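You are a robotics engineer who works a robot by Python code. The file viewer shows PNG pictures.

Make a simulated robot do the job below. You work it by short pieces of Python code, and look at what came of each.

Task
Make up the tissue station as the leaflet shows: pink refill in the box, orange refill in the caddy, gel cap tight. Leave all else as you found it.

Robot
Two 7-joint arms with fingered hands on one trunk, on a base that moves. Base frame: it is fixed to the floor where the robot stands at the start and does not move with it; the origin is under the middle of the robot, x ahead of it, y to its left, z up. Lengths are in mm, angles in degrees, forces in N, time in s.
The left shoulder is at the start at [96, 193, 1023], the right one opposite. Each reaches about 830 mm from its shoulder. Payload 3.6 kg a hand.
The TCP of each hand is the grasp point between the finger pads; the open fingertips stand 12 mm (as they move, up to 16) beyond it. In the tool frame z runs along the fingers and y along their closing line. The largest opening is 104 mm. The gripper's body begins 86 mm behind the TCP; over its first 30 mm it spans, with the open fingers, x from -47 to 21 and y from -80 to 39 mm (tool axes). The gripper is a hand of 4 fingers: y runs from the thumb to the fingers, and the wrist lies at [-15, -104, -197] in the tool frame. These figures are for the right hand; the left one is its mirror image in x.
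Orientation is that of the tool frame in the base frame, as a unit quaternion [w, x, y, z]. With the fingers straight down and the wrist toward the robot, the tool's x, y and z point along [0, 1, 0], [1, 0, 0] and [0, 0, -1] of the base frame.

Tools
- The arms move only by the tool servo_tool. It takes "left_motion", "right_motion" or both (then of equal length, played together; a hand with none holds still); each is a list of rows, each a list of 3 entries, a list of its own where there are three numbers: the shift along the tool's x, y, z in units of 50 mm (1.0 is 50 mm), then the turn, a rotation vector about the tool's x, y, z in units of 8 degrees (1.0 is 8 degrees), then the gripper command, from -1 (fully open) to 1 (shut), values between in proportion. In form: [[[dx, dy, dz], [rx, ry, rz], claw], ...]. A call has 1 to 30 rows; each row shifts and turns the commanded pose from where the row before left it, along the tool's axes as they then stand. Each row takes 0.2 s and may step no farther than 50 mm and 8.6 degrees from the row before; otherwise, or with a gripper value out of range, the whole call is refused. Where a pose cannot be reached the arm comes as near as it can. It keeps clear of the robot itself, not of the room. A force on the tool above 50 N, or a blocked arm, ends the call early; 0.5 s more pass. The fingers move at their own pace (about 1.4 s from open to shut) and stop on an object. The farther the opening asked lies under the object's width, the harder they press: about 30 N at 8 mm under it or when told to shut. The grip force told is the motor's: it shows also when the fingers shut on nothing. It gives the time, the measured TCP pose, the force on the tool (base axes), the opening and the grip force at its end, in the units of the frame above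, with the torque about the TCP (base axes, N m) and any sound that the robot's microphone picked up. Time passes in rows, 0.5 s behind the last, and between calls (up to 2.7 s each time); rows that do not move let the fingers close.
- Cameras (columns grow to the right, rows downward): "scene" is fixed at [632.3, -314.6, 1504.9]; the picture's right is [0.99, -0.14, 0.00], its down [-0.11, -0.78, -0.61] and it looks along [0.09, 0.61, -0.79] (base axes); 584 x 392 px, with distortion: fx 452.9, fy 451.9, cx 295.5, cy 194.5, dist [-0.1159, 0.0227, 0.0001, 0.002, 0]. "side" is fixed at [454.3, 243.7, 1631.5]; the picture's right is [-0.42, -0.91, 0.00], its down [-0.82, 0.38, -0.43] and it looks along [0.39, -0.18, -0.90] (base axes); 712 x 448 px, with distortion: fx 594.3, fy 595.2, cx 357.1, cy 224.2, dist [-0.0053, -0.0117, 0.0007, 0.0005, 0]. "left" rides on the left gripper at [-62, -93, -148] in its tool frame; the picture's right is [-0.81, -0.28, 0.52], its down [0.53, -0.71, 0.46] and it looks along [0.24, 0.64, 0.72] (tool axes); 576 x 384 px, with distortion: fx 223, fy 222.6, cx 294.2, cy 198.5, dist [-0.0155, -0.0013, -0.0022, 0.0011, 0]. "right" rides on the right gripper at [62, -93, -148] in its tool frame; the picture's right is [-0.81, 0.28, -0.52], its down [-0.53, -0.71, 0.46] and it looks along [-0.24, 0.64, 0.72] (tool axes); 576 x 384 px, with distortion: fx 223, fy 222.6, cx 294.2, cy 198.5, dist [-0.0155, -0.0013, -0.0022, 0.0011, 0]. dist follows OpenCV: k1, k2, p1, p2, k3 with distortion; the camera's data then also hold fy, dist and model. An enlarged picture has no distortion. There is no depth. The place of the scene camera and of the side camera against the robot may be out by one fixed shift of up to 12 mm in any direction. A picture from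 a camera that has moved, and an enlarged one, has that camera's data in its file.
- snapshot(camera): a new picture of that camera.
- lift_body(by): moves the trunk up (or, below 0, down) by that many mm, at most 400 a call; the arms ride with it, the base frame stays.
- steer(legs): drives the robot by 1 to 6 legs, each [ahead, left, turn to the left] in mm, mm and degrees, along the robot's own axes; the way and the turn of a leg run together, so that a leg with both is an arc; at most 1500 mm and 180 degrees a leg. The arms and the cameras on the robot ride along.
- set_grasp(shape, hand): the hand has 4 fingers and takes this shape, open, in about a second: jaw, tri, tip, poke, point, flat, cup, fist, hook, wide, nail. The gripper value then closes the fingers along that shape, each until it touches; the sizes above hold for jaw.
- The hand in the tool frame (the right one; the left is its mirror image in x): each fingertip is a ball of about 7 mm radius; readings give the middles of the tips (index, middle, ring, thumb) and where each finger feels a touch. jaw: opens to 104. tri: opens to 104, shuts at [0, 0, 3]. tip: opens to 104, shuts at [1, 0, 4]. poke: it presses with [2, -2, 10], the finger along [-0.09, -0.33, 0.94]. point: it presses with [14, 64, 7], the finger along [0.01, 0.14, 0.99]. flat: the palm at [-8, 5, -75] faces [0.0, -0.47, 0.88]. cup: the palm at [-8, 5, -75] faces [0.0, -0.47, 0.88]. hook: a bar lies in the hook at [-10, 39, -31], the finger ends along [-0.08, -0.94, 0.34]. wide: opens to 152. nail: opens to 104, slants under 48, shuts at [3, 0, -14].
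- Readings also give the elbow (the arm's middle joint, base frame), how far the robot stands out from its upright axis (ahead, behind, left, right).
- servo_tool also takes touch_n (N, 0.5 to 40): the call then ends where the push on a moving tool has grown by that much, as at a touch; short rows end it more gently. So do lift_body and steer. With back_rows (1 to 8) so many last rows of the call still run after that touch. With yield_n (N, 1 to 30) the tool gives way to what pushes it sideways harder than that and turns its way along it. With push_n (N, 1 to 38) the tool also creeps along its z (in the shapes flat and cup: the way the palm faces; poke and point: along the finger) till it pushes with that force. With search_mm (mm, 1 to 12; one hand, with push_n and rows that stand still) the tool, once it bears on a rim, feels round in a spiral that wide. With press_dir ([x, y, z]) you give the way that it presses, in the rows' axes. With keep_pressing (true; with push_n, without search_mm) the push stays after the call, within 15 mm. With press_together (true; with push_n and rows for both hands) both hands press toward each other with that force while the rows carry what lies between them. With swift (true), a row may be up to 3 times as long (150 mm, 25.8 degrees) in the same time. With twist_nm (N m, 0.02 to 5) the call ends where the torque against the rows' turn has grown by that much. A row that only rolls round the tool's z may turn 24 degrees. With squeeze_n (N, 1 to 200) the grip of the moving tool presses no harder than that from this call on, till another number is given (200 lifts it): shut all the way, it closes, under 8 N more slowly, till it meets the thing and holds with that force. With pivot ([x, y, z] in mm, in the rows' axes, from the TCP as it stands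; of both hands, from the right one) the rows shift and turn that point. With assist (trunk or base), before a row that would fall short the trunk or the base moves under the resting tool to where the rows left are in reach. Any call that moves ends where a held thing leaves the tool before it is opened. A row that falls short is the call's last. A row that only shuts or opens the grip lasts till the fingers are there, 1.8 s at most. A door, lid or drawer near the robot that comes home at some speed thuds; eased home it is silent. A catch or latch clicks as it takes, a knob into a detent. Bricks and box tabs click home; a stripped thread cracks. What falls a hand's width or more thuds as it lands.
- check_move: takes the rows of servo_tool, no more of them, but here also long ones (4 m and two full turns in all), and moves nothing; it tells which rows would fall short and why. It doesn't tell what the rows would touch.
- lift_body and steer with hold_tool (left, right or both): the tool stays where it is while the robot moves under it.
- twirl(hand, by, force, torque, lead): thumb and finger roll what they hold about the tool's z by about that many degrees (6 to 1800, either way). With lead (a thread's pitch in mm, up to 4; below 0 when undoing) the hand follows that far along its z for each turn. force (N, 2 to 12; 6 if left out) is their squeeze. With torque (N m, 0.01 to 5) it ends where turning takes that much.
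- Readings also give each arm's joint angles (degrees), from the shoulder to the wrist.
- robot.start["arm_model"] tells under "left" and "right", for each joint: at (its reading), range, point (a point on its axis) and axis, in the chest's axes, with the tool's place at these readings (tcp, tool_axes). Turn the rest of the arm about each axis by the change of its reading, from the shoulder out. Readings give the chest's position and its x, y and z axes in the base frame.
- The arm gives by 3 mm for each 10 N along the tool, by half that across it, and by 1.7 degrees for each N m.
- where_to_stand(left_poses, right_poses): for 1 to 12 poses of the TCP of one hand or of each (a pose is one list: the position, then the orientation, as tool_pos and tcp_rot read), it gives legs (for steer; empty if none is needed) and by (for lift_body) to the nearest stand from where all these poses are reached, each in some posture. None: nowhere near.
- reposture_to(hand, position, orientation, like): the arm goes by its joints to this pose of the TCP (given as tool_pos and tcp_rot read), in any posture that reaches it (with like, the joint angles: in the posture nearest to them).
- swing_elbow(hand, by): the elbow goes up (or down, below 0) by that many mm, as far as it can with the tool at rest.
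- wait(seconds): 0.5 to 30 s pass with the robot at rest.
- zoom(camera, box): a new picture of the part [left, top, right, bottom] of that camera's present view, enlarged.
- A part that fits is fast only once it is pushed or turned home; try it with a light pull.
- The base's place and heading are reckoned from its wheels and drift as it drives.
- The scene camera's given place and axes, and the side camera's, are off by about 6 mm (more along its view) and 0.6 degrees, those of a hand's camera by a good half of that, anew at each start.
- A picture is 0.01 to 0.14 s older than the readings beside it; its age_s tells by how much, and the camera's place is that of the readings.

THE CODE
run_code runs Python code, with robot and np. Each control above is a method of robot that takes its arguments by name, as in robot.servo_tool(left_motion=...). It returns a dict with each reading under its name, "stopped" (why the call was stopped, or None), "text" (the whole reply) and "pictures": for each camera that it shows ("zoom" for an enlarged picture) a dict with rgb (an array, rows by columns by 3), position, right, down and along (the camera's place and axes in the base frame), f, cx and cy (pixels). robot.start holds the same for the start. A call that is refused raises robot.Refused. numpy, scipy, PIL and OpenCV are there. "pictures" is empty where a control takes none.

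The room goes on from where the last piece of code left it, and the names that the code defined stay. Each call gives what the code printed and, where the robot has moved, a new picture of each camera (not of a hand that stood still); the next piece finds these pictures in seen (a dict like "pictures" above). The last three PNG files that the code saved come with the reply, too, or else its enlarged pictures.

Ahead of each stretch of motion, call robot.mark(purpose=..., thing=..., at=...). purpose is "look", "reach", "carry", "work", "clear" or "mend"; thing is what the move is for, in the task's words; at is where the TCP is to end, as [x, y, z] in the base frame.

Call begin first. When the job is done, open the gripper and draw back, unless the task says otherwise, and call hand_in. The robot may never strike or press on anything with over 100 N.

Request:
begin()

```text
The code runs in /workdir/runs/start0.
t: 0.0
left_tool_pos: [494.9, 158.3, 913.5]
left_tcp_rot: [0.0, 0.707, 0.707, 0.0]
left_ft_force: [0.1, -0.5, -0.5]
left_moment: [-0.03, 0.01, 0.01]
left_width: 103.7
left_grasp_force: 0.1
left_shape: jaw
left_fingertips: [[-6.4, 58.5, 3.3], [11.0, 58.7, 4.3], [27.6, 60.5, -0.2], [0.6, -58.8, 2.6]]
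left_joint angles: [98.5, 41.4, -36.0, 129.8, 53.9, -115.2, 57.3]
left_elbow: [321.8, 385.0, 926.9]
right_tool_pos: [521.1, -189.7, 964.5]
right_tcp_rot: [0.0, 0.707, 0.708, 0.001]
right_ft_force: [0.7, -0.5, 0.3]
right_moment: [-0.04, -0.01, -0.01]
right_width: 103.7
right_grasp_force: 0.1
right_shape: jaw
right_fingertips: [[5.6, 57.5, 2.6], [-10.7, 59.3, 3.9], [-28.5, 58.4, -0.1], [-0.4, -59.8, 1.9]]
right_joint angles: [112.1, 48.5, -42.5, 120.4, -116.1, 108.4, -126.3]
right_elbow: [316.0, -411.9, 987.3]
trunk travel left (down, up): [-250.0, 286.0]
robot x, y, heading: [-1.0, -1.4, -0.0]
stands out: [597.0, 292.0, 461.0, 490.0]
chest position: [79.8, -0.7, 1034.7]
chest axes: [[0.8012, 0.0, -0.5984], [0.0, 1.0, 0.0], [0.5984, 0.0, 0.8012]]
at 0 s; pictures: scene, right, left, side
```

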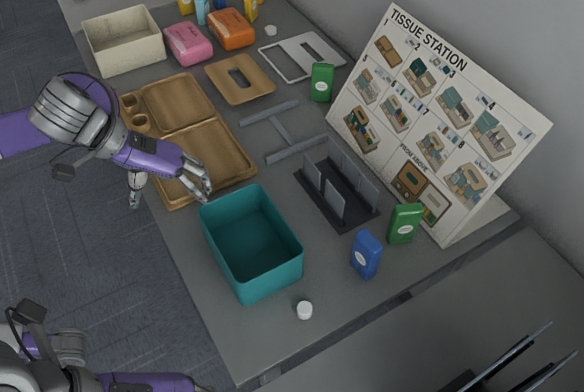

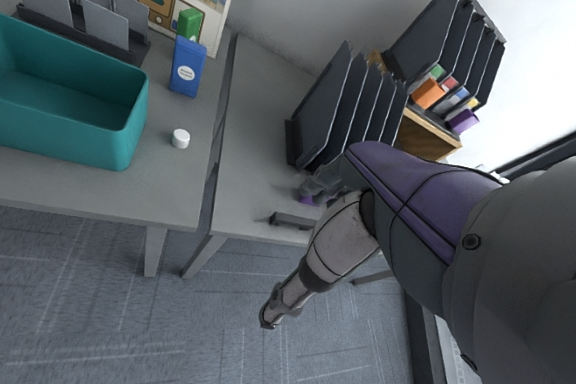

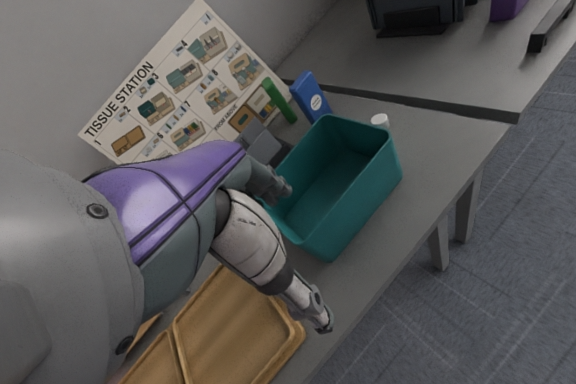

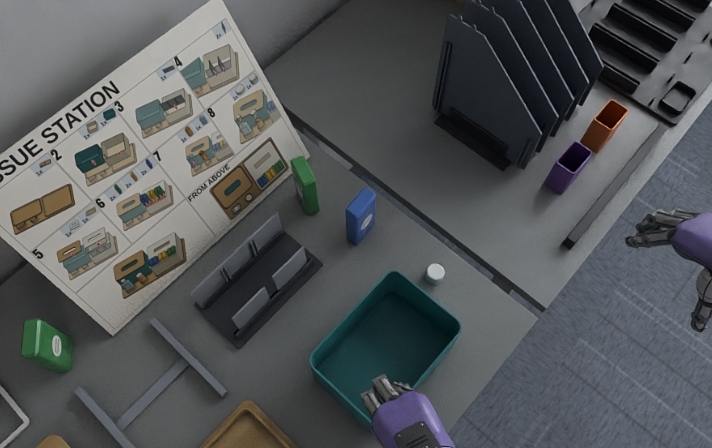

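```python
from PIL import Image
import cv2
def sv(p,name):
    Image.fromarray(p['rgb']).save(name)
def zm(cam,box,name):
    r=robot.zoom(camera=cam,box=box)
    p=r['pictures']['zoom']
    sv(p,name)
    return p
print(robot.start.keys())
z=zm('side',[0,0,320,340],'a.png'); print(z['rgb'].shape,{k:v for k,v in z.items() if k!='rgb'})
z=zm('scene',[320,0,560,250],'b.png'); print(z['rgb'].shape)
z=zm('scene',[70,0,350,130],'c.png'); print(z['rgb'].shape)
```

```text
dict_keys(['stopped', 'text', 't', 'left_tool_pos', 'left_tcp_rot', 'left_ft_force', 'left_moment', 'left_width', 'left_grasp_force', 'left_shape', 'left_fingertips', 'left_joint angles', 'left_elbow', 'right_tool_pos', 'right_tcp_rot', 'right_ft_force', 'right_moment', 'right_width', 'right_grasp_force', 'right_shape', 'right_fingertips', 'right_joint angles', 'right_elbow', 'trunk travel left (down, up)', 'robot x, y, heading', 'stands out', 'chest position', 'chest axes', 'pictures', 'arm_model'])
(449, 712, 3) {'position': array([ 454.3,  243.7, 1631.5]), 'right': array([-0.4229, -0.9062,  0.    ]), 'down': array([-0.8185,  0.3819, -0.4293]), 'along': array([ 0.389 , -0.1815, -0.9032]), 'f': 781.0, 'cx': 473.2, 'cy': 296.5, 'age_s': 0.103}
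(391, 584, 3)
(391, 584, 3)
at 0 s; pictures: a.png, b.png, c.png
```

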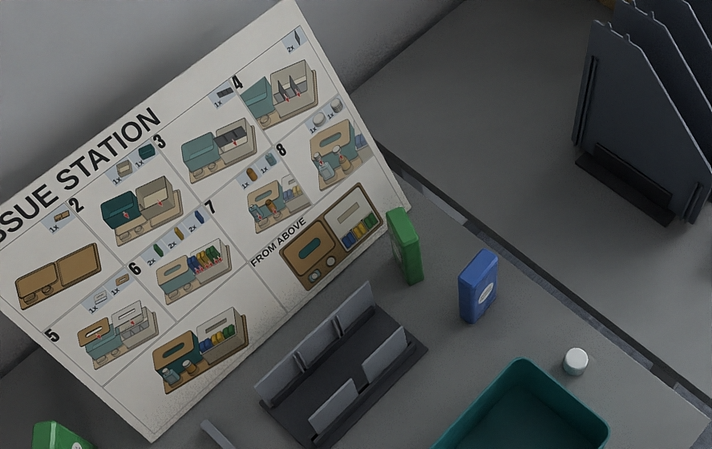

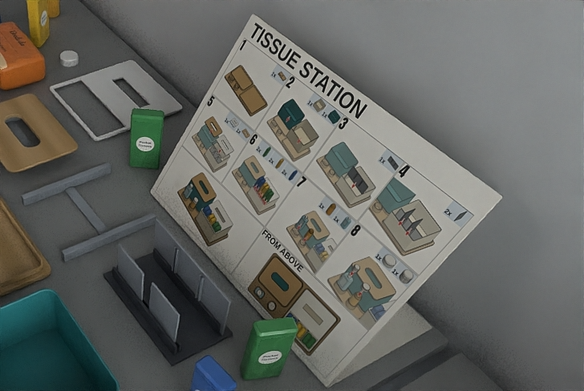

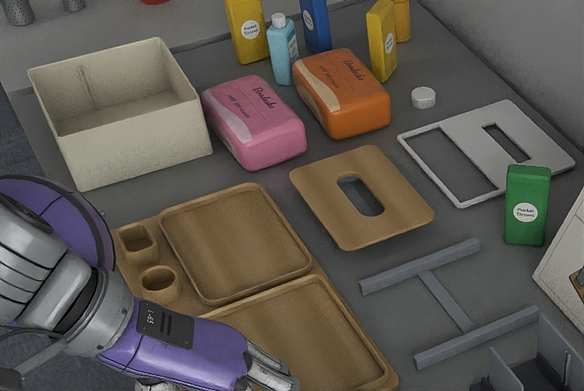

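```python
z=zm('side',[0,130,150,250],'a.png')
z=zm('side',[110,50,260,150],'b.png')
z=zm('side',[40,170,200,300],'c.png')
```

```text
at 0 s; pictures: a.png, b.png, c.png
```

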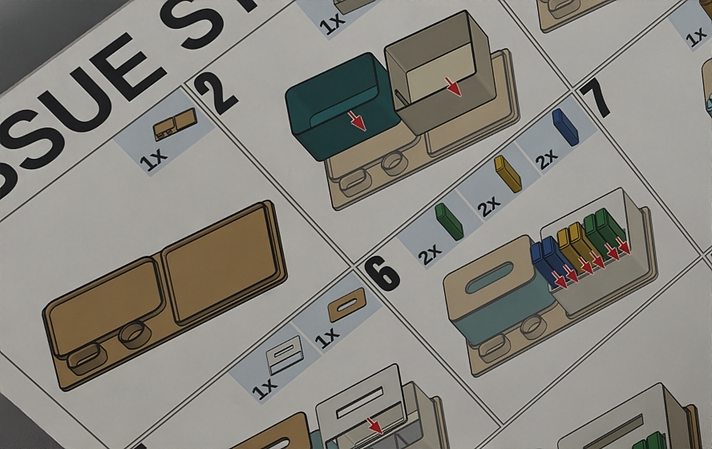

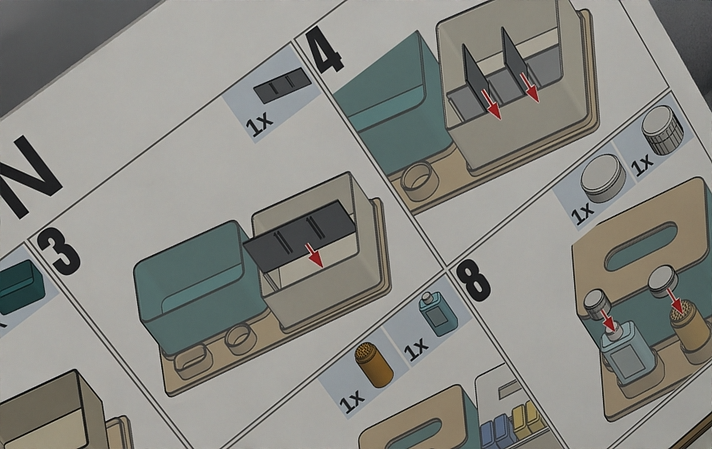

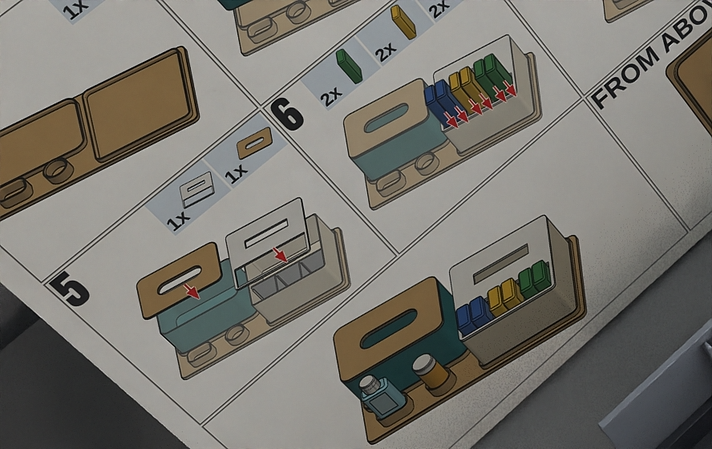

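```python
def proj(p,P):
    d=np.array(P,float)-np.array(p['position'])
    x=d@np.array(p['right']);y=d@np.array(p['down']);zz=d@np.array(p['along'])
    return np.stack([p['cx']+p['f']*x/zz,p['cy']+p['f']*y/zz],-1)
def ray(p,u,v):
    d=np.array(p['along'])+np.array(p['right'])*(u-p['cx'])/p['f']+np.array(p['down'])*(v-p['cy'])/p['f']
    return d/np.linalg.norm(d)
def atz(p,u,v,z):
    d=ray(p,u,v);o=np.array(p['position'])
    return o+d*(z-o[2])/d[2]
def tri(obs):
    A=np.zeros((3,3));b=np.zeros(3)
    for p,u,v in obs:
        d=ray(p,u,v);M=np.eye(3)-np.outer(d,d);A+=M;b+=M@np.array(p['position'])
    X=np.linalg.solve(A,b)
    return X,[float(np.linalg.norm(np.cross(X-np.array(p['position']),ray(p,u,v)))) for p,u,v in obs]
def mosaic(cam,box,scale,W,H):
    # undistorted high-res mosaic of a box (approx) ; returns picture dict
    p0=robot.zoom(camera=cam,box=[0,0,W,H])['pictures']['zoom']
    f0=p0['f']
    out=dict(p0); out['f']=f0*scale; out['cx']=(p0['cx']+.5-box[0])*scale-.5; out['cy']=(p0['cy']+.5-box[1])*scale-.5
    w=int((box[2]-box[0])*scale);h=int((box[3]-box[1])*scale)
    img=np.zeros((h,w,3),np.float32);wt=np.zeros((h,w,1),np.float32)
    tw=W/scale;th=H/scale
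    nx=int(np.ceil((box[2]-box[0]+20)/(tw*0.75)));ny=int(np.ceil((box[3]-box[1]+20)/(th*0.75)))
    for i in range(nx):
        for j in range(ny):
            x0=np.clip(box[0]-10+i*tw*.75,0,W-tw);y0=np.clip(box[1]-10+j*th*.75,0,H-th)
            p=robot.zoom(camera=cam,box=[int(x0),int(y0),int(x0+tw),int(y0+th)])['pictures']['zoom']
            s=out['f']/p['f']
            M=np.array([[s,0,out['cx']-s*p['cx']],[0,s,out['cy']-s*p['cy']]])
            hh,ww=p['rgb'].shape[:2]
            m=np.minimum.outer(np.minimum(np.arange(hh)+1,hh-np.arange(hh)),np.minimum(np.arange(ww)+1,ww-np.arange(ww))).astype(np.float32)
            mm=cv2.warpAffine(m,M,(w,h))[...,None]
            img+=cv2.warpAffine(p['rgb'].astype(np.float32),M,(w,h),flags=cv2.INTER_CUBIC,borderMode=cv2.BORDER_REPLICATE)*mm;wt+=mm
    out['rgb']=np.clip(img/np.maximum(wt,1e-6),0,255).astype(np.uint8)
    return out
import time
t=time.time()
SD=mosaic('side',[0,0,712,448],5,712,448)
print(time.time()-t,SD['rgb'].shape,{k:v for k,v in SD.items() if k!='rgb'})
sv(SD,'side_big.png')
```

```text
233.9202778339386 (2240, 3560, 3) {'position': array([ 454.3,  243.7, 1631.5]), 'right': array([-0.4229, -0.9062,  0.    ]), 'down': array([-0.8185,  0.3819, -0.4293]), 'along': array([ 0.389 , -0.1815, -0.9032]), 'f': 2953.0, 'cx': 1789.0, 'cy': 1127.0, 'age_s': 0.103}
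at 0 s; pictures: 055_zoom.png, 056_zoom.png, 057_zoom.png
```

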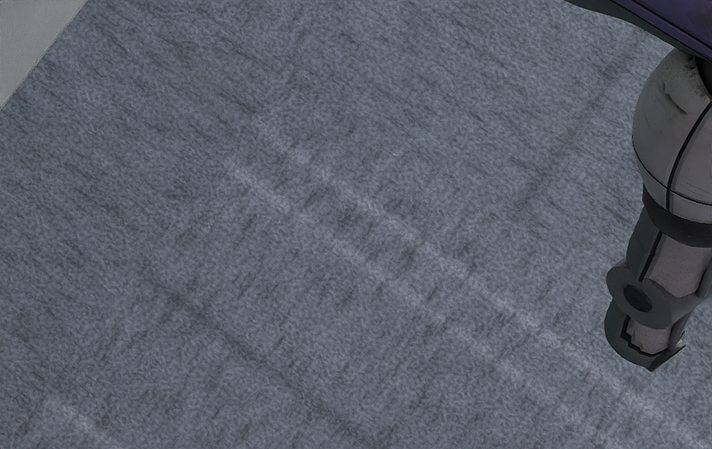

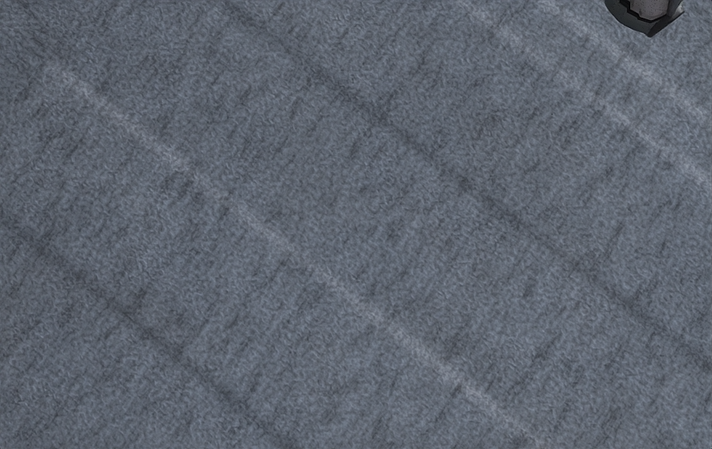

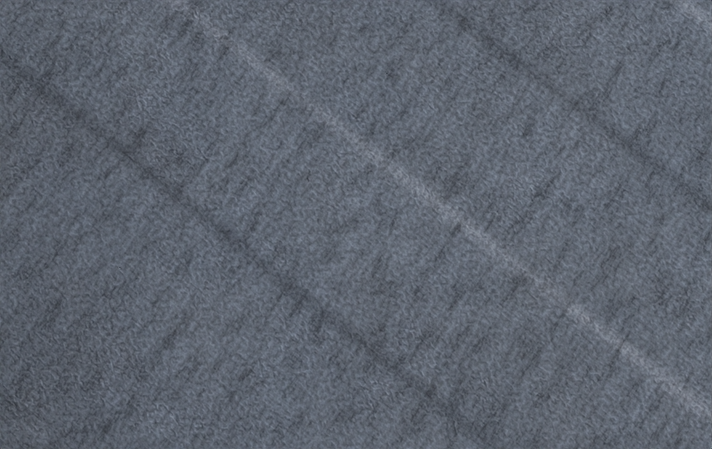

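```python
import os
# leaflet corners in side (orig px): TL off-picture; use grid homography from visible features
im=SD['rgb']
Image.fromarray(im[0:1750,0:1650]).save('a.png')
print(os.getcwd())
```

```text
/workdir/runs/start0
at 0 s; pictures: a.png
```

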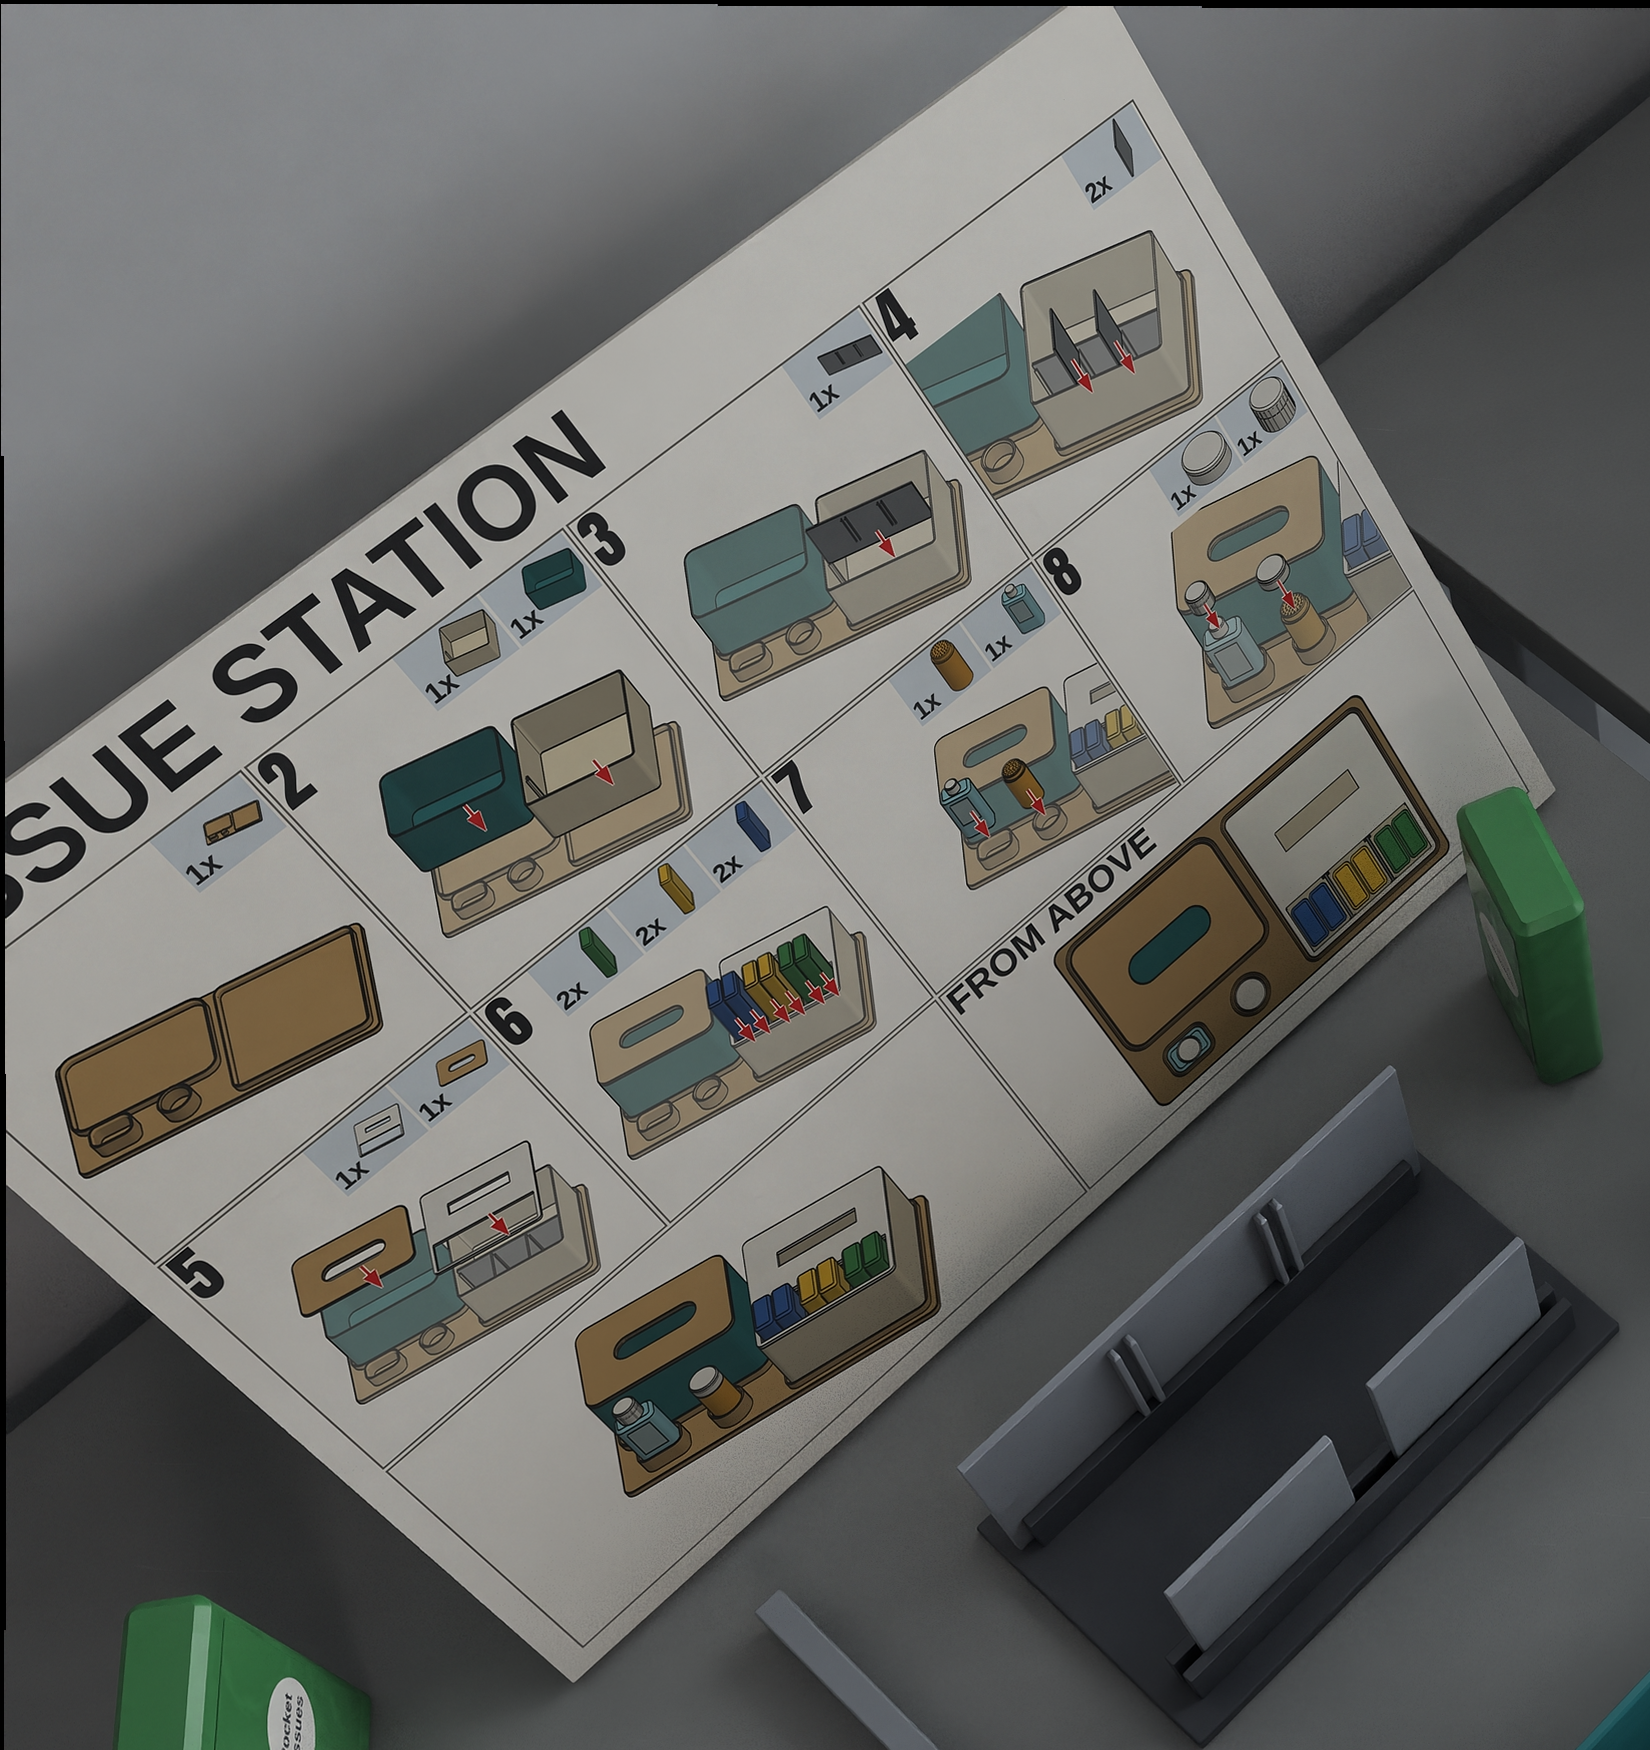

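```python
src=np.float32([[1133,101],[1528,790],[584,1646],[-115,1035]])
# 4th corner estimated by line intersection
def li(a,b,c,d):
    l1=np.cross([*a,1],[*b,1]);l2=np.cross([*c,1],[*d,1]);x=np.cross(l1,l2);return x[:2]/x[2]
src[3]=li((1133,101),(5,945),(584,1646),(5,1135))
dst=np.float32([[1900,40],[1900,1300],[40,1300],[40,40]])
Hh=cv2.getPerspectiveTransform(src,dst)
r=cv2.warpPerspective(im,Hh,(1940,1340),flags=cv2.INTER_CUBIC)
r=np.clip(r.astype(float)*1.5,0,255).astype(np.uint8)
SC=mosaic('scene',[60,0,460,340],5,584,392)
Image.fromarray(r).save('a.png')
Image.fromarray(SC['rgb']).save('b.png')
Image.fromarray(SD['rgb'][700:,0:2500]).save('c.png')
print({k:v for k,v in SC.items() if k!='rgb'})
```

```text
{'position': array([ 632.3, -314.6, 1504.9]), 'right': array([ 0.9904, -0.1386,  0.    ]), 'down': array([-0.1095, -0.7824, -0.6131]), 'along': array([ 0.085 ,  0.6072, -0.79  ]), 'f': 2088.0, 'cx': 1189.0, 'cy': 972.5, 'age_s': 0.114}
at 0 s; pictures: a.png, b.png
```

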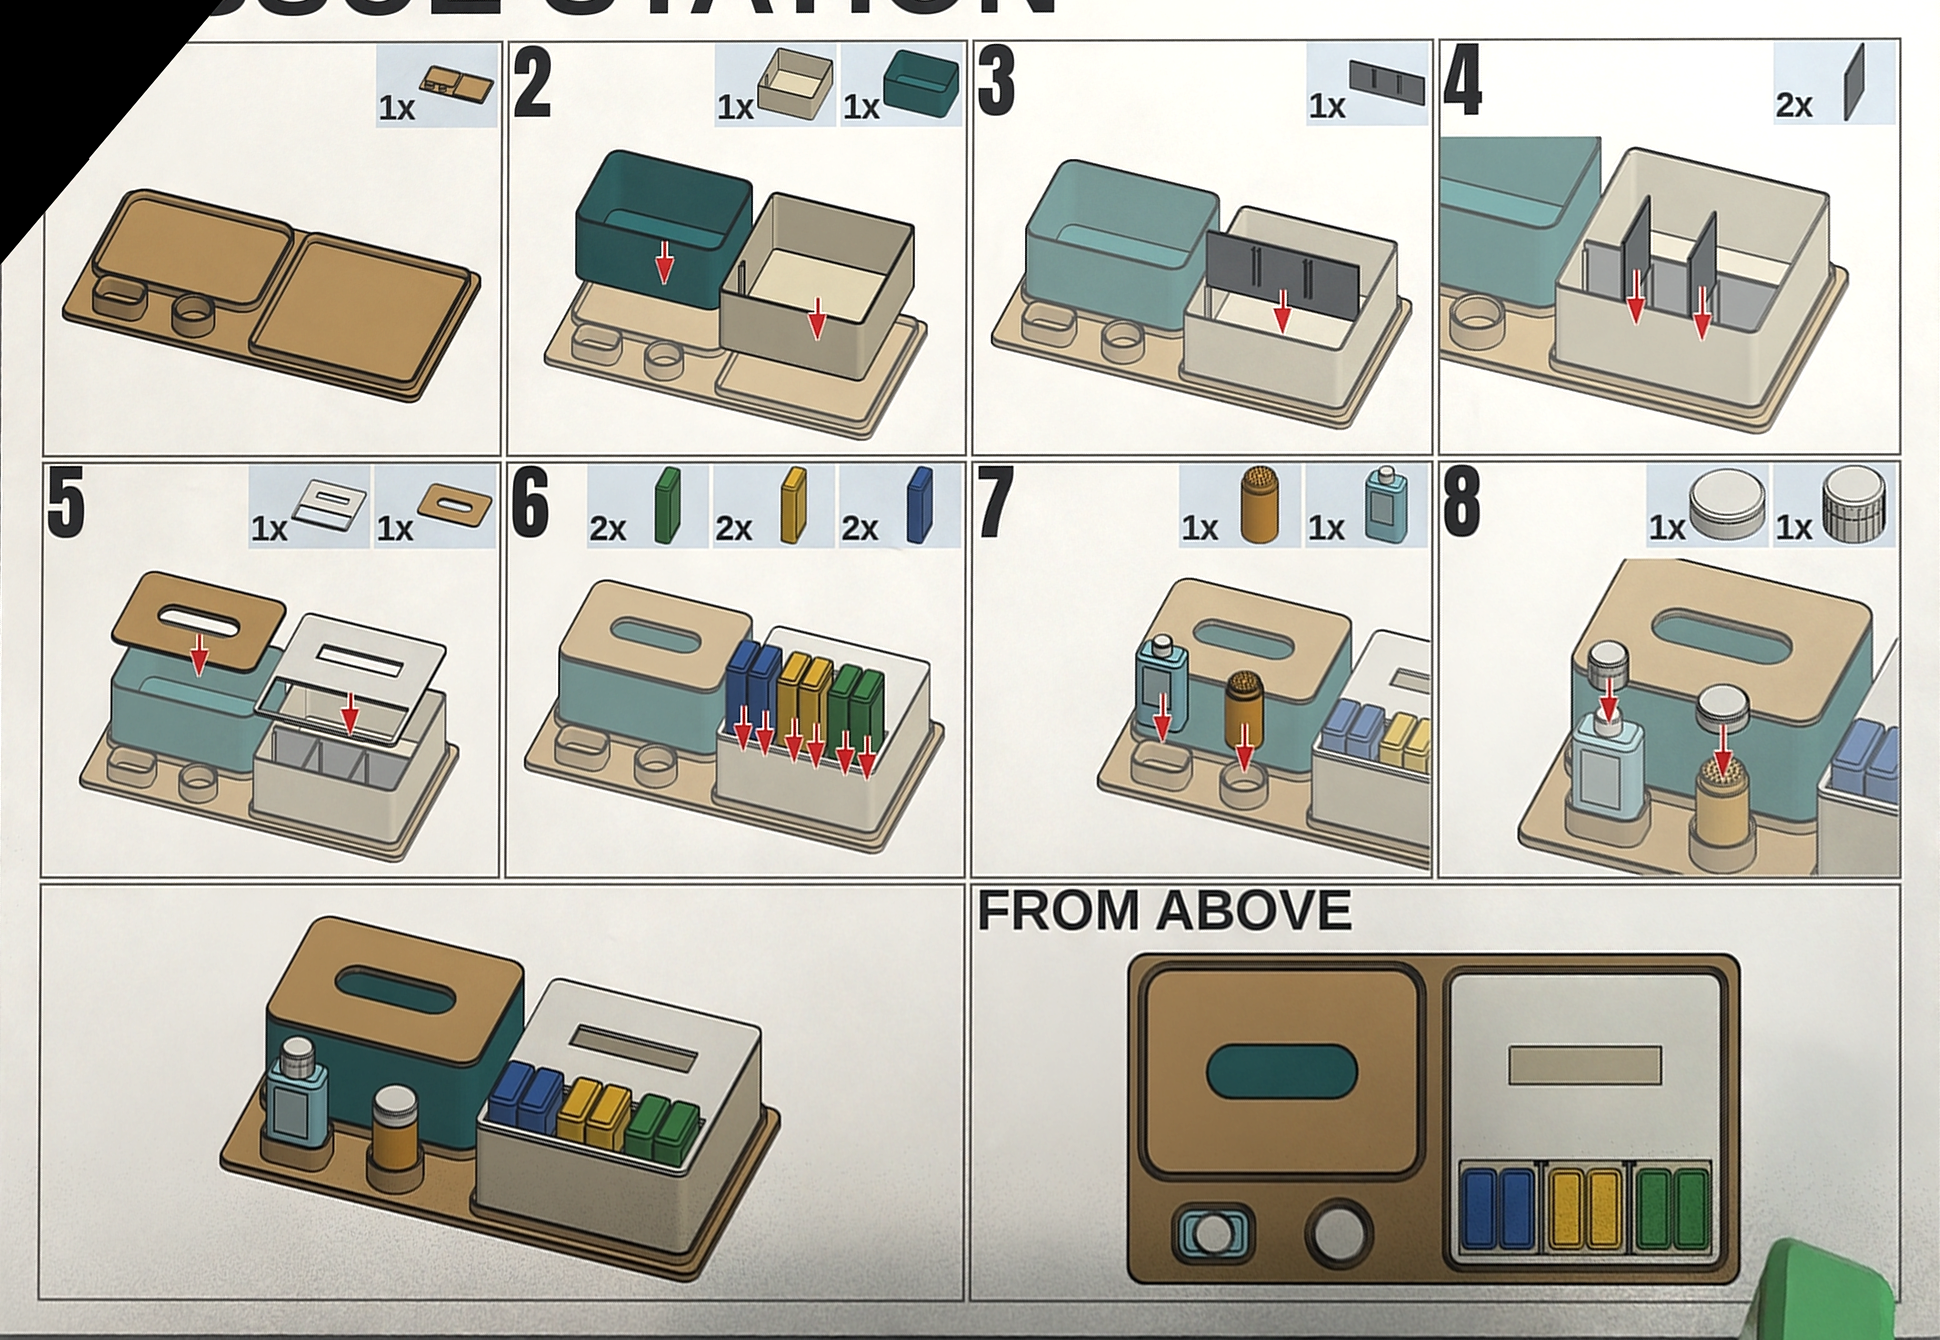

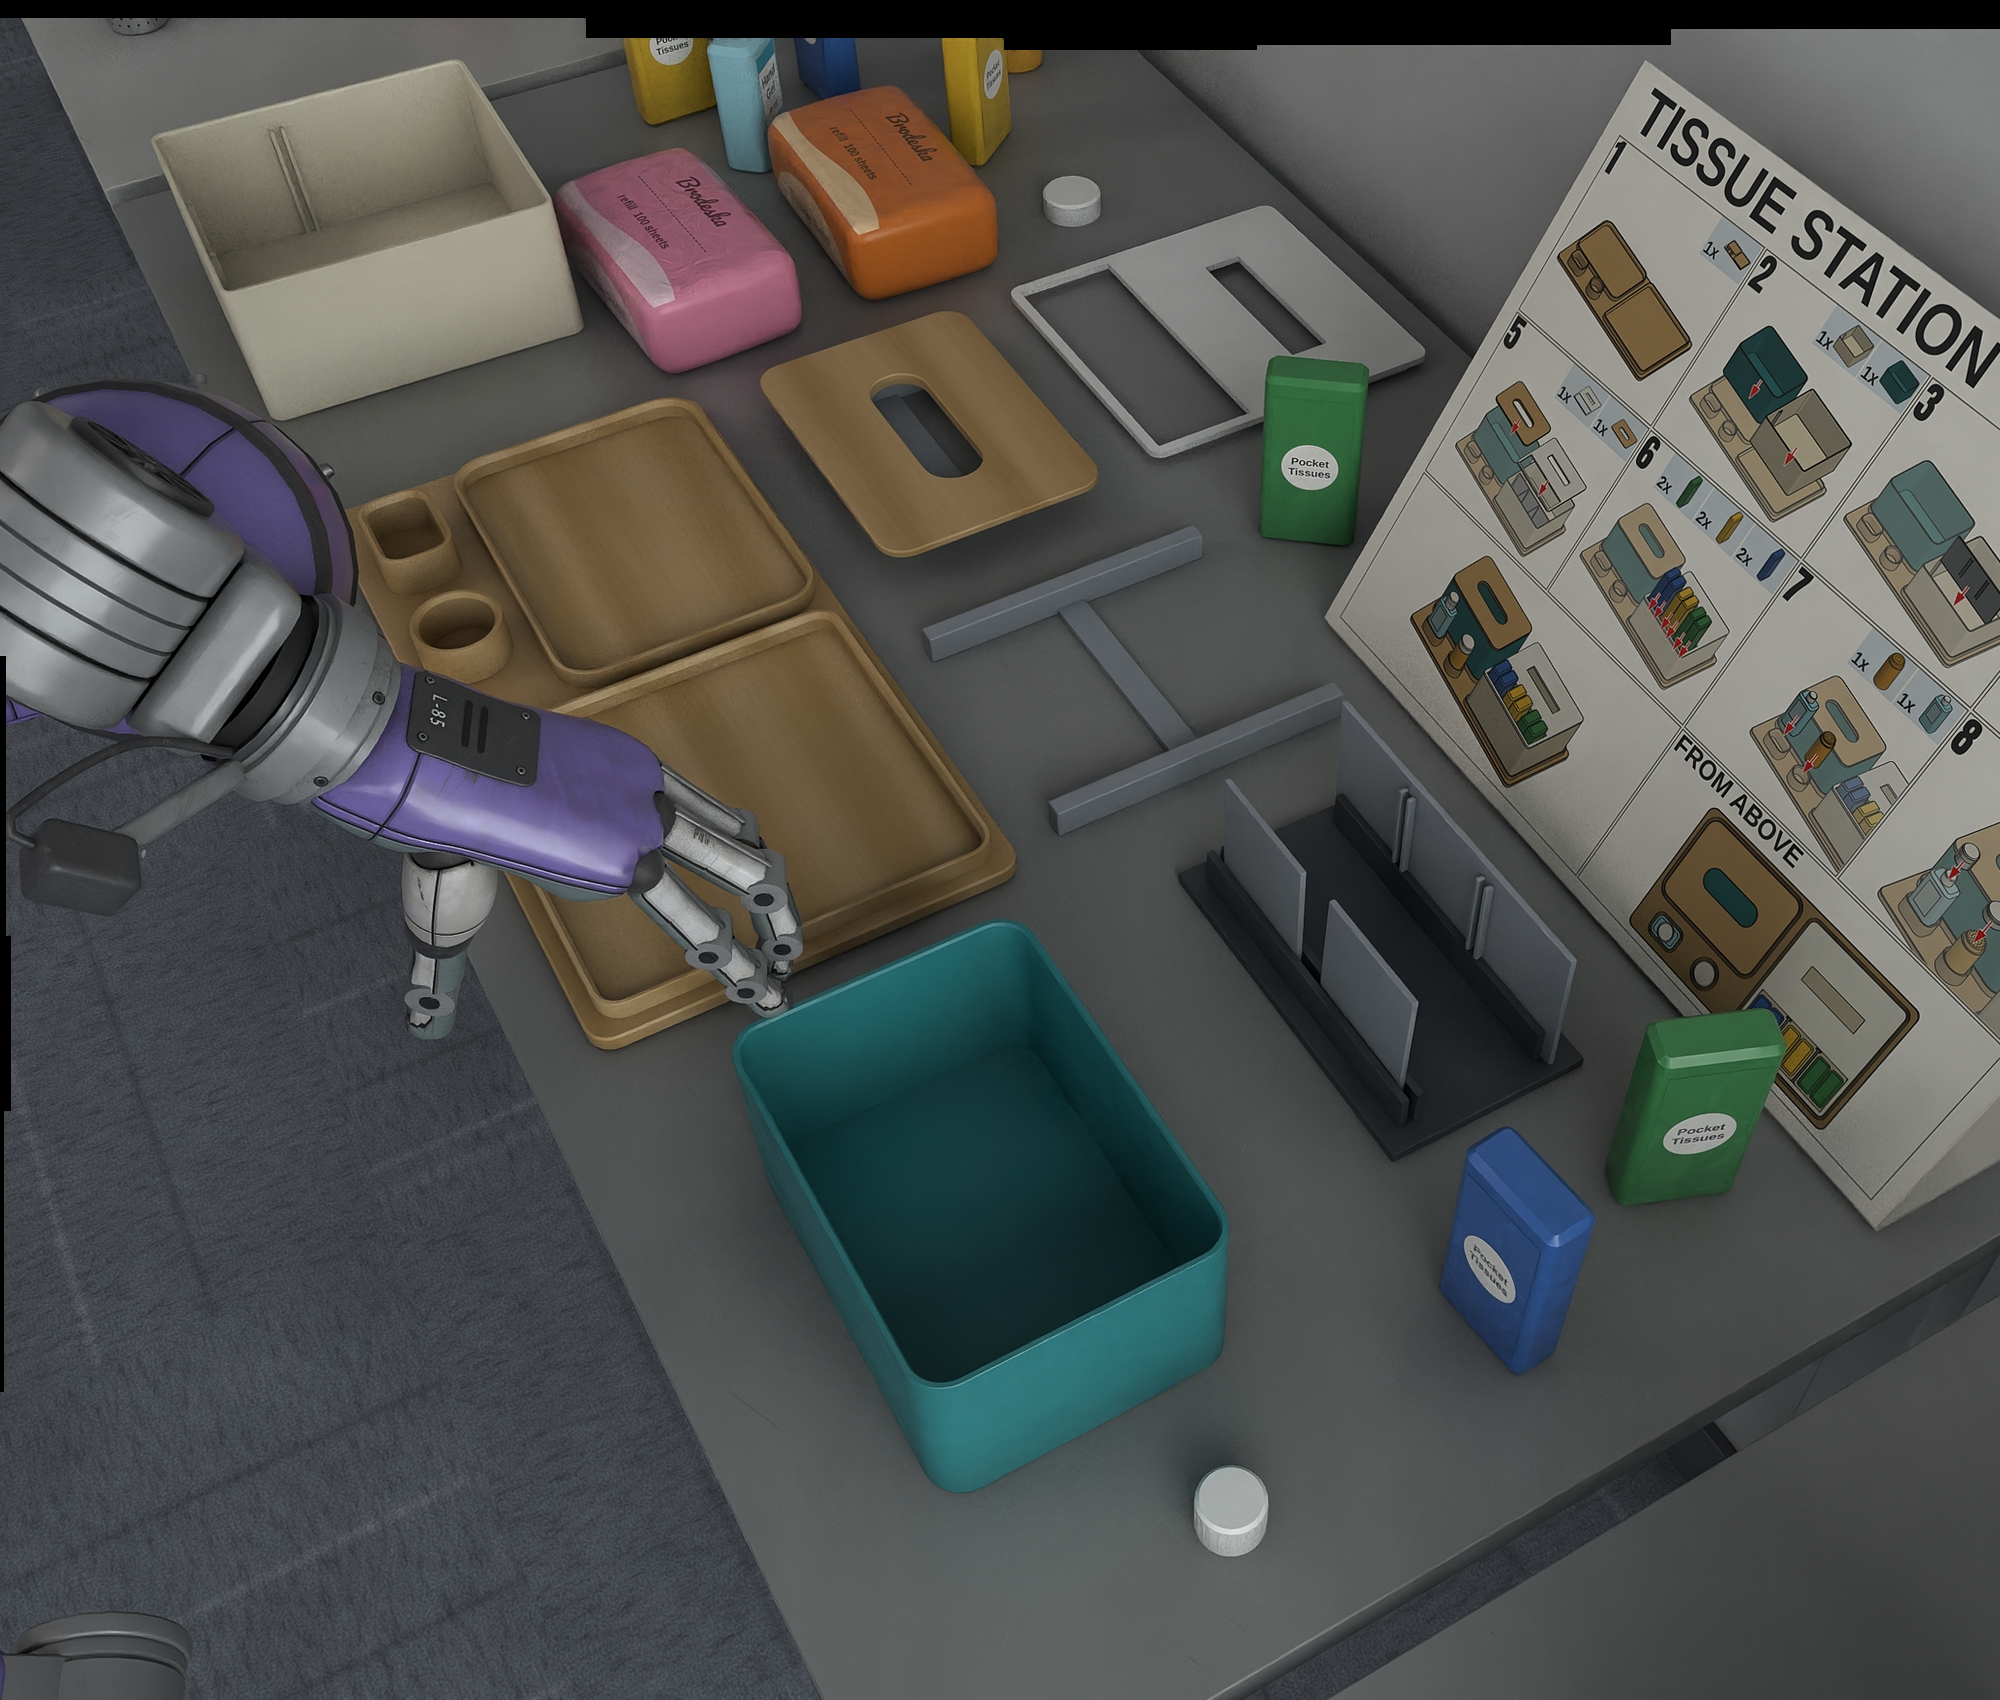

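View /workdir/runs/start0/c.png

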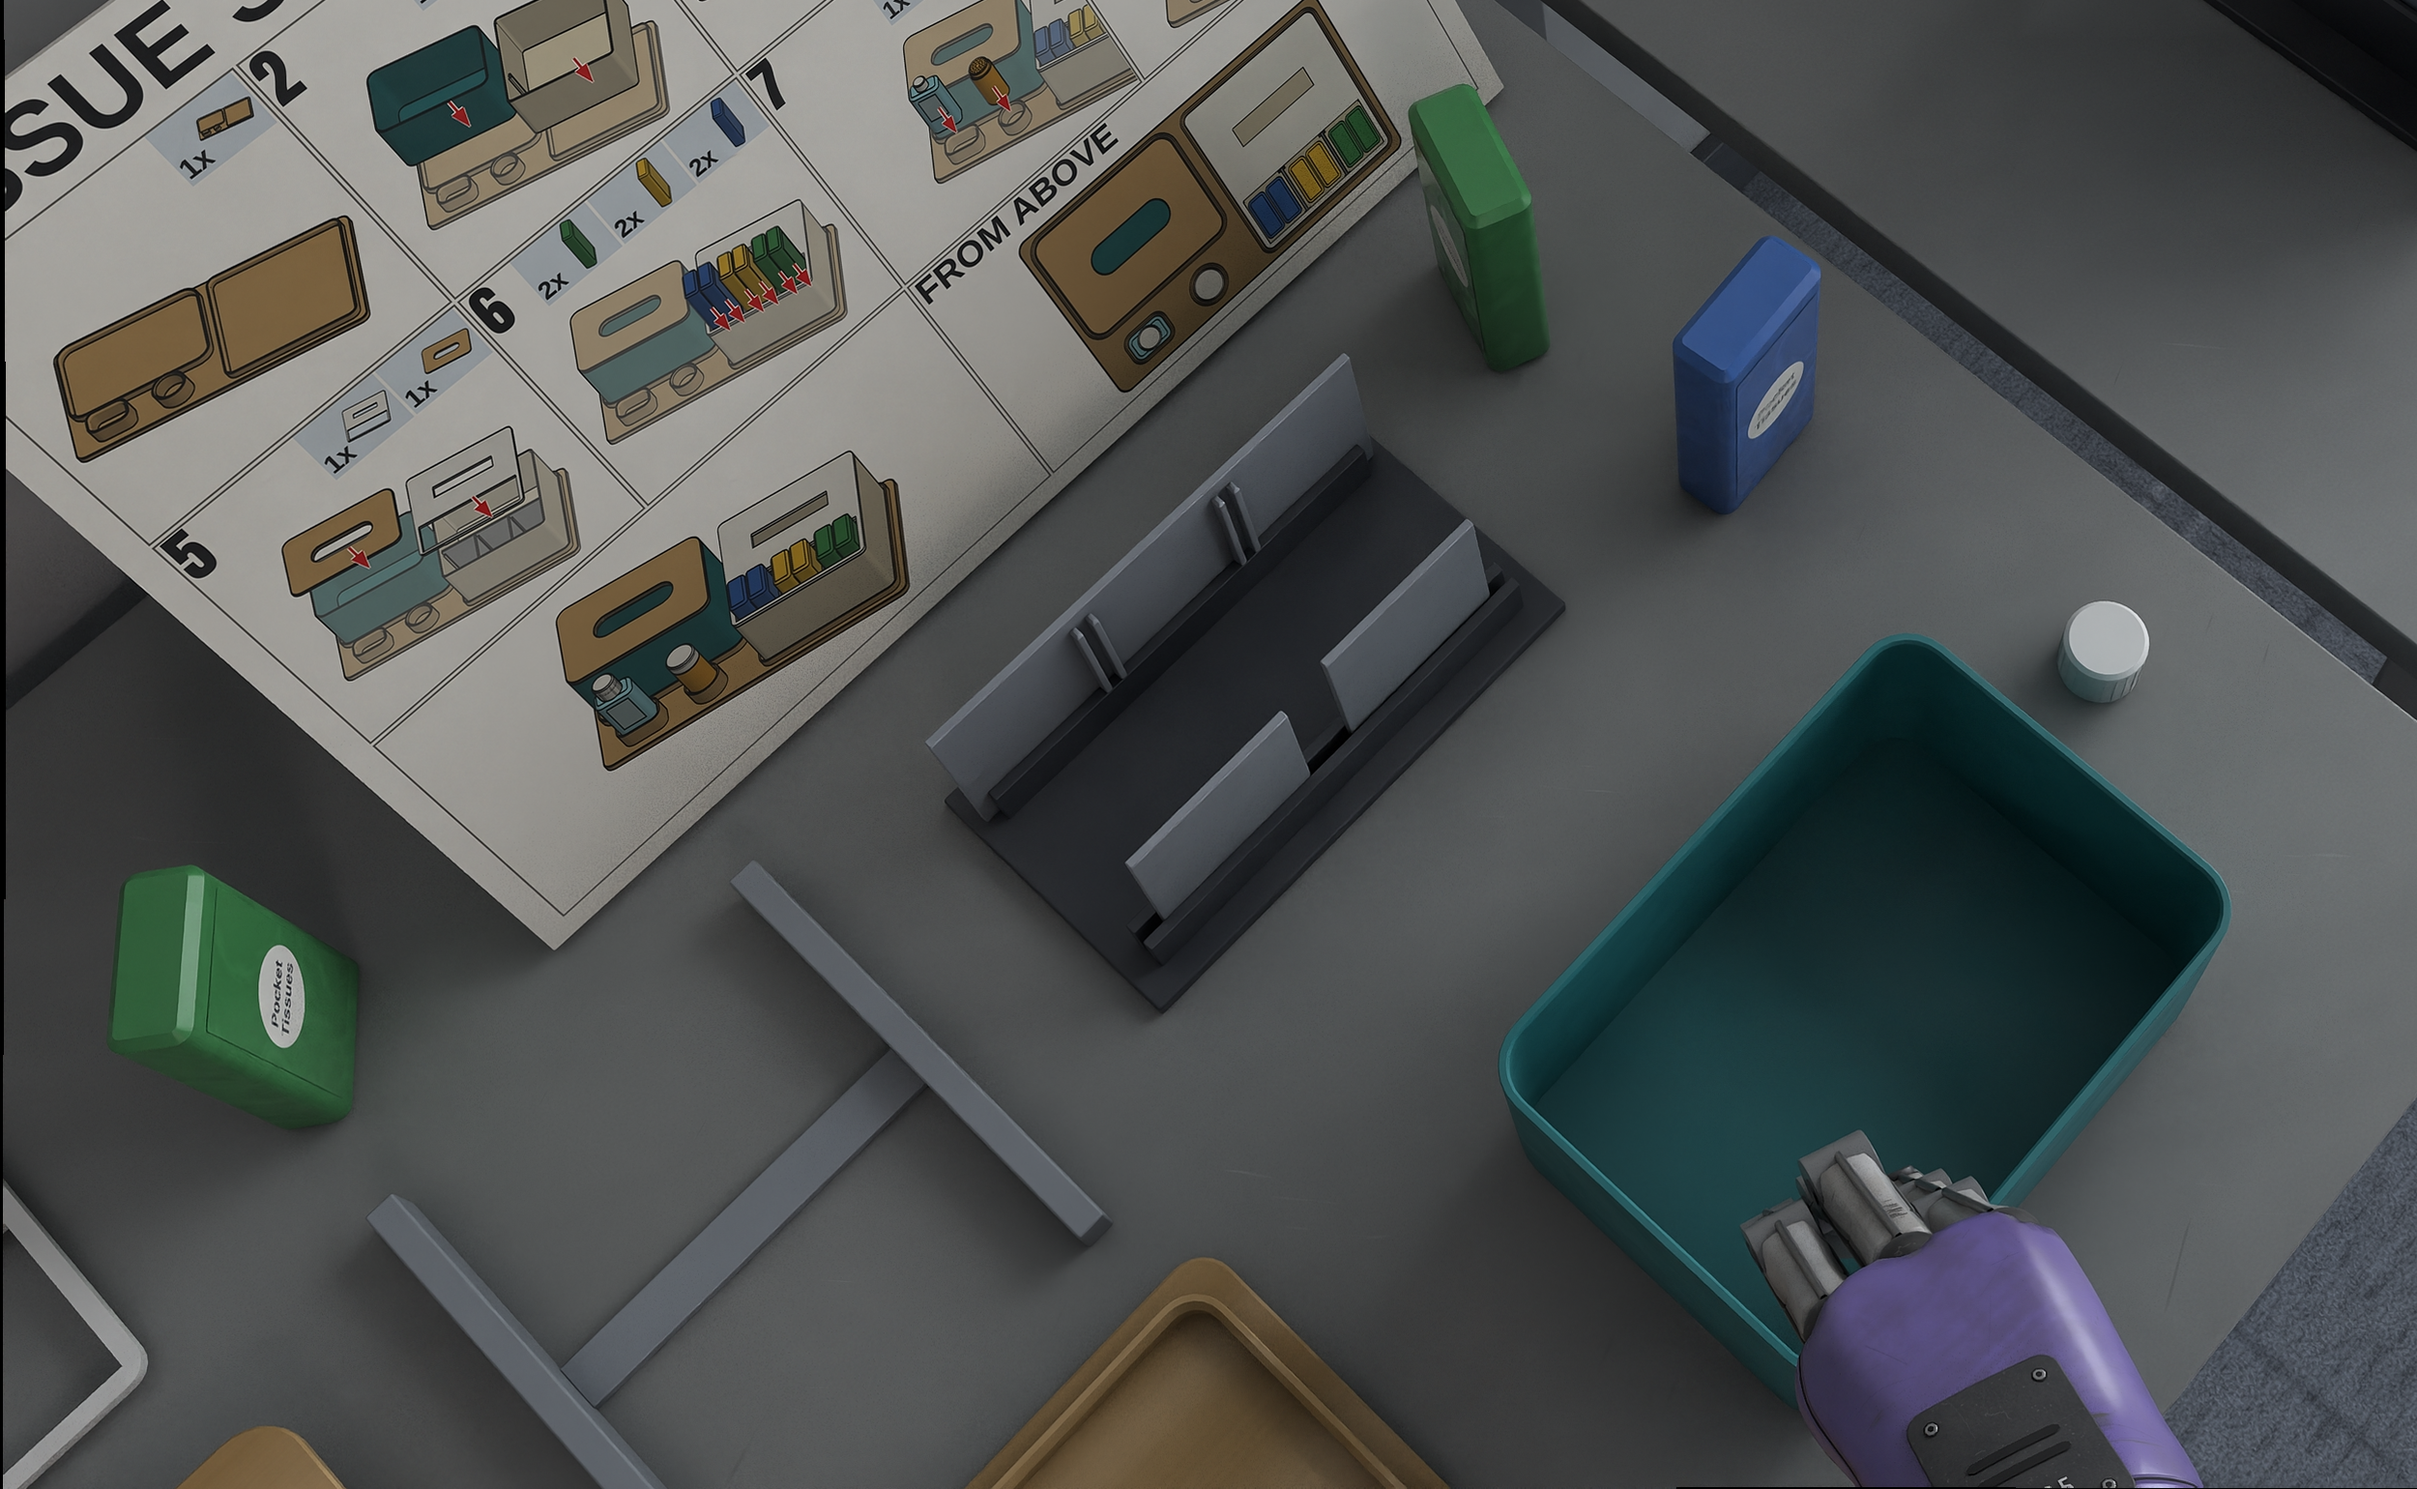

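```python
k=2500/2455
def sd(u,v): return (SD,u*k,v*k+700)
def sc(u,v): return (SC,u,v)
pts={'rackFL':[sc(1179,876),sd(1181,1023)],'rackFR':[sc(1392,1157),sd(1590,615)],
'leafBL':[sc(1326,619),sd(563,964)],'leafBR':[sc(1878,1229),sd(1527,88)],
'longTL':[sc(1344,703),sd(943,754)],'longTR':[sc(1575,960),sd(1367,361)],
's1TL':[sc(1228,781),sd(1146,877)],'s1TR':[sc(1303,874),sd(1304,724)],'s2TL':[sc(1333,901),sd(1345,673)],'s2TR':[sc(1415,1002),sd(1493,530)],
'cap':[sc(1231,1497),sd(2141,647)],
'H1':[sc(1049,803),sd(1104,1262)],'H2':[sc(1197,527),sd(373,1237)],
}
for n,o in pts.items():
    X,e=tri(o);print(n,X.round(1),np.round(e,1))
import json
print(json.dumps(robot.start['arm_model'],default=lambda x:np.array(x).tolist())[:3500])
```

```text
rackFL [716.6 311.3 765.6] [1.6 1.6]
rackFR [785.2 146.8 763.9] [2.3 2.3]
leafBL [815.2 476.  762.6] [0.6 0.6]
leafBR [977.9  87.1 760. ] [2.5 2.5]
longTL [796.  340.5 838.9] [1.9 1.9]
longTR [862.2 183.6 838. ] [1.9 1.9]
s1TL [737.1 300.1 839.1] [1.8 1.8]
s1TR [760.5 243.4 839.1] [2.1 2.1]
s2TL [770.2 227.  839.2] [1.9 1.9]
s2TR [793.2 170.6 839.6] [2.1 2.1]
cap [694.2  -2.4 784.7] [3. 3.]
H1 [659.3 354.8 776.2] [0. 0.]
H2 [756.5 544.5 772.6] [0.4 0.4]
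{"left": {"at": [98.49, 41.36, -36.02, 129.79, 53.91, -115.17, 57.34], "range": [[-66.0, 170.0], [-23.0, 147.0], [-147.0, 147.0], [2.0, 144.0], [-164.0, 164.0], [-115.0, 115.0], [-172.0, 172.0]], "point": [[20.0, 124.6, 0.0], [20.0, 192.6, 0.0], [89.5, 254.5, 10.4], [259.4, 385.9, 59.6], [255.9, 322.2, 132.2], [202.7, 173.0, 247.3], [255.5, 173.0, 232.0]], "axis": [[0.0, -1.0, 0.0], [-0.1476, 0.0, 0.9891], [-0.7424, -0.6607, -0.1108], [0.6154, -0.6071, -0.5027], [0.2716, 0.762, -0.5879], [-0.2355, -0.5396, -0.8083], [-0.9601, -0.0001, 0.2798]], "slides": [false, false, false, false, false, false, false], "tcp": [404.4, 158.0, 151.8], "tool_axes": [[-0.0001, 1.0, 0.0], [0.8012, 0.0001, 0.5984], [0.5984, 0.0, -0.8012]]}, "right": {"at": [112.12, 48.49, -42.52, 120.4, -116.1, 108.38, -126.26], "range": [[-66.0, 170.0], [-23.0, 147.0], [-147.0, 147.0], [2.0, 144.0], [-164.0, 164.0], [-115.0, 115.0], [-172.0, 172.0]], "point": [[20.0, -124.6, 0.0], [20.0, -192.6, 0.0], [77.5, -262.7, 23.4], [217.1, -413.2, 103.3], [222.0, -354.9, 180.3], [193.5, -205.0, 303.1], [246.3, -205.0, 287.7]], "axis": [[0.0, -1.0, 0.0], [0.3766, 0.0, -0.9264], [0.6139, -0.7489, 0.2495], [-0.7658, -0.4884, 0.4183], [-0.1456, 0.7652, 0.6271], [-0.2256, 0.5914, -0.7741], [0.9601, -0.0001, -0.2798]], "slides": [false, false, false, false, false, false, false], "tcp": [395.2, -190.1, 207.5], "tool_axes": [[0.0, 1.0, -0.0001], [0.8012, 0.0, 0.5983], [0.5983, -0.0001, -0.8012]]}}
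at 0 s; pictures: none, as the robot has not moved
```

```python
def Z(cam,box):
    p=robot.zoom(camera=cam,box=[int(round(b)) for b in box])['pictures']['zoom'];p['cam']=cam
    return p
def show(p,name,s=2,gain=1.3,box=None):
    a=p['rgb'] if isinstance(p,dict) else p
    if box: a=a[box[1]:box[3],box[0]:box[2]]
    a=cv2.resize(a,None,fx=s,fy=s,interpolation=cv2.INTER_CUBIC)
    a=np.clip(255*(a/255.)**(1/gain),0,255).astype(np.uint8)
    Image.fromarray(a).save(name)
A1=Z('scene',[165,0,285,30]);A2=Z('scene',[255,20,355,90]);A3=Z('scene',[195,45,295,115])
show(A1,'a.png');show(A2,'b.png');show(A3,'c.png')
for p in (A1,A2,A3): print({k:v for k,v in p.items() if k in('f','cx','cy')})
```

```text
{'f': 2127.1, 'cx': 634.8, 'cy': 1017.0}
{'f': 2430.3, 'cx': 240.7, 'cy': 956.7}
{'f': 2433.1, 'cx': 569.1, 'cy': 821.0}
at 0 s; pictures: a.png, b.png, c.png
```

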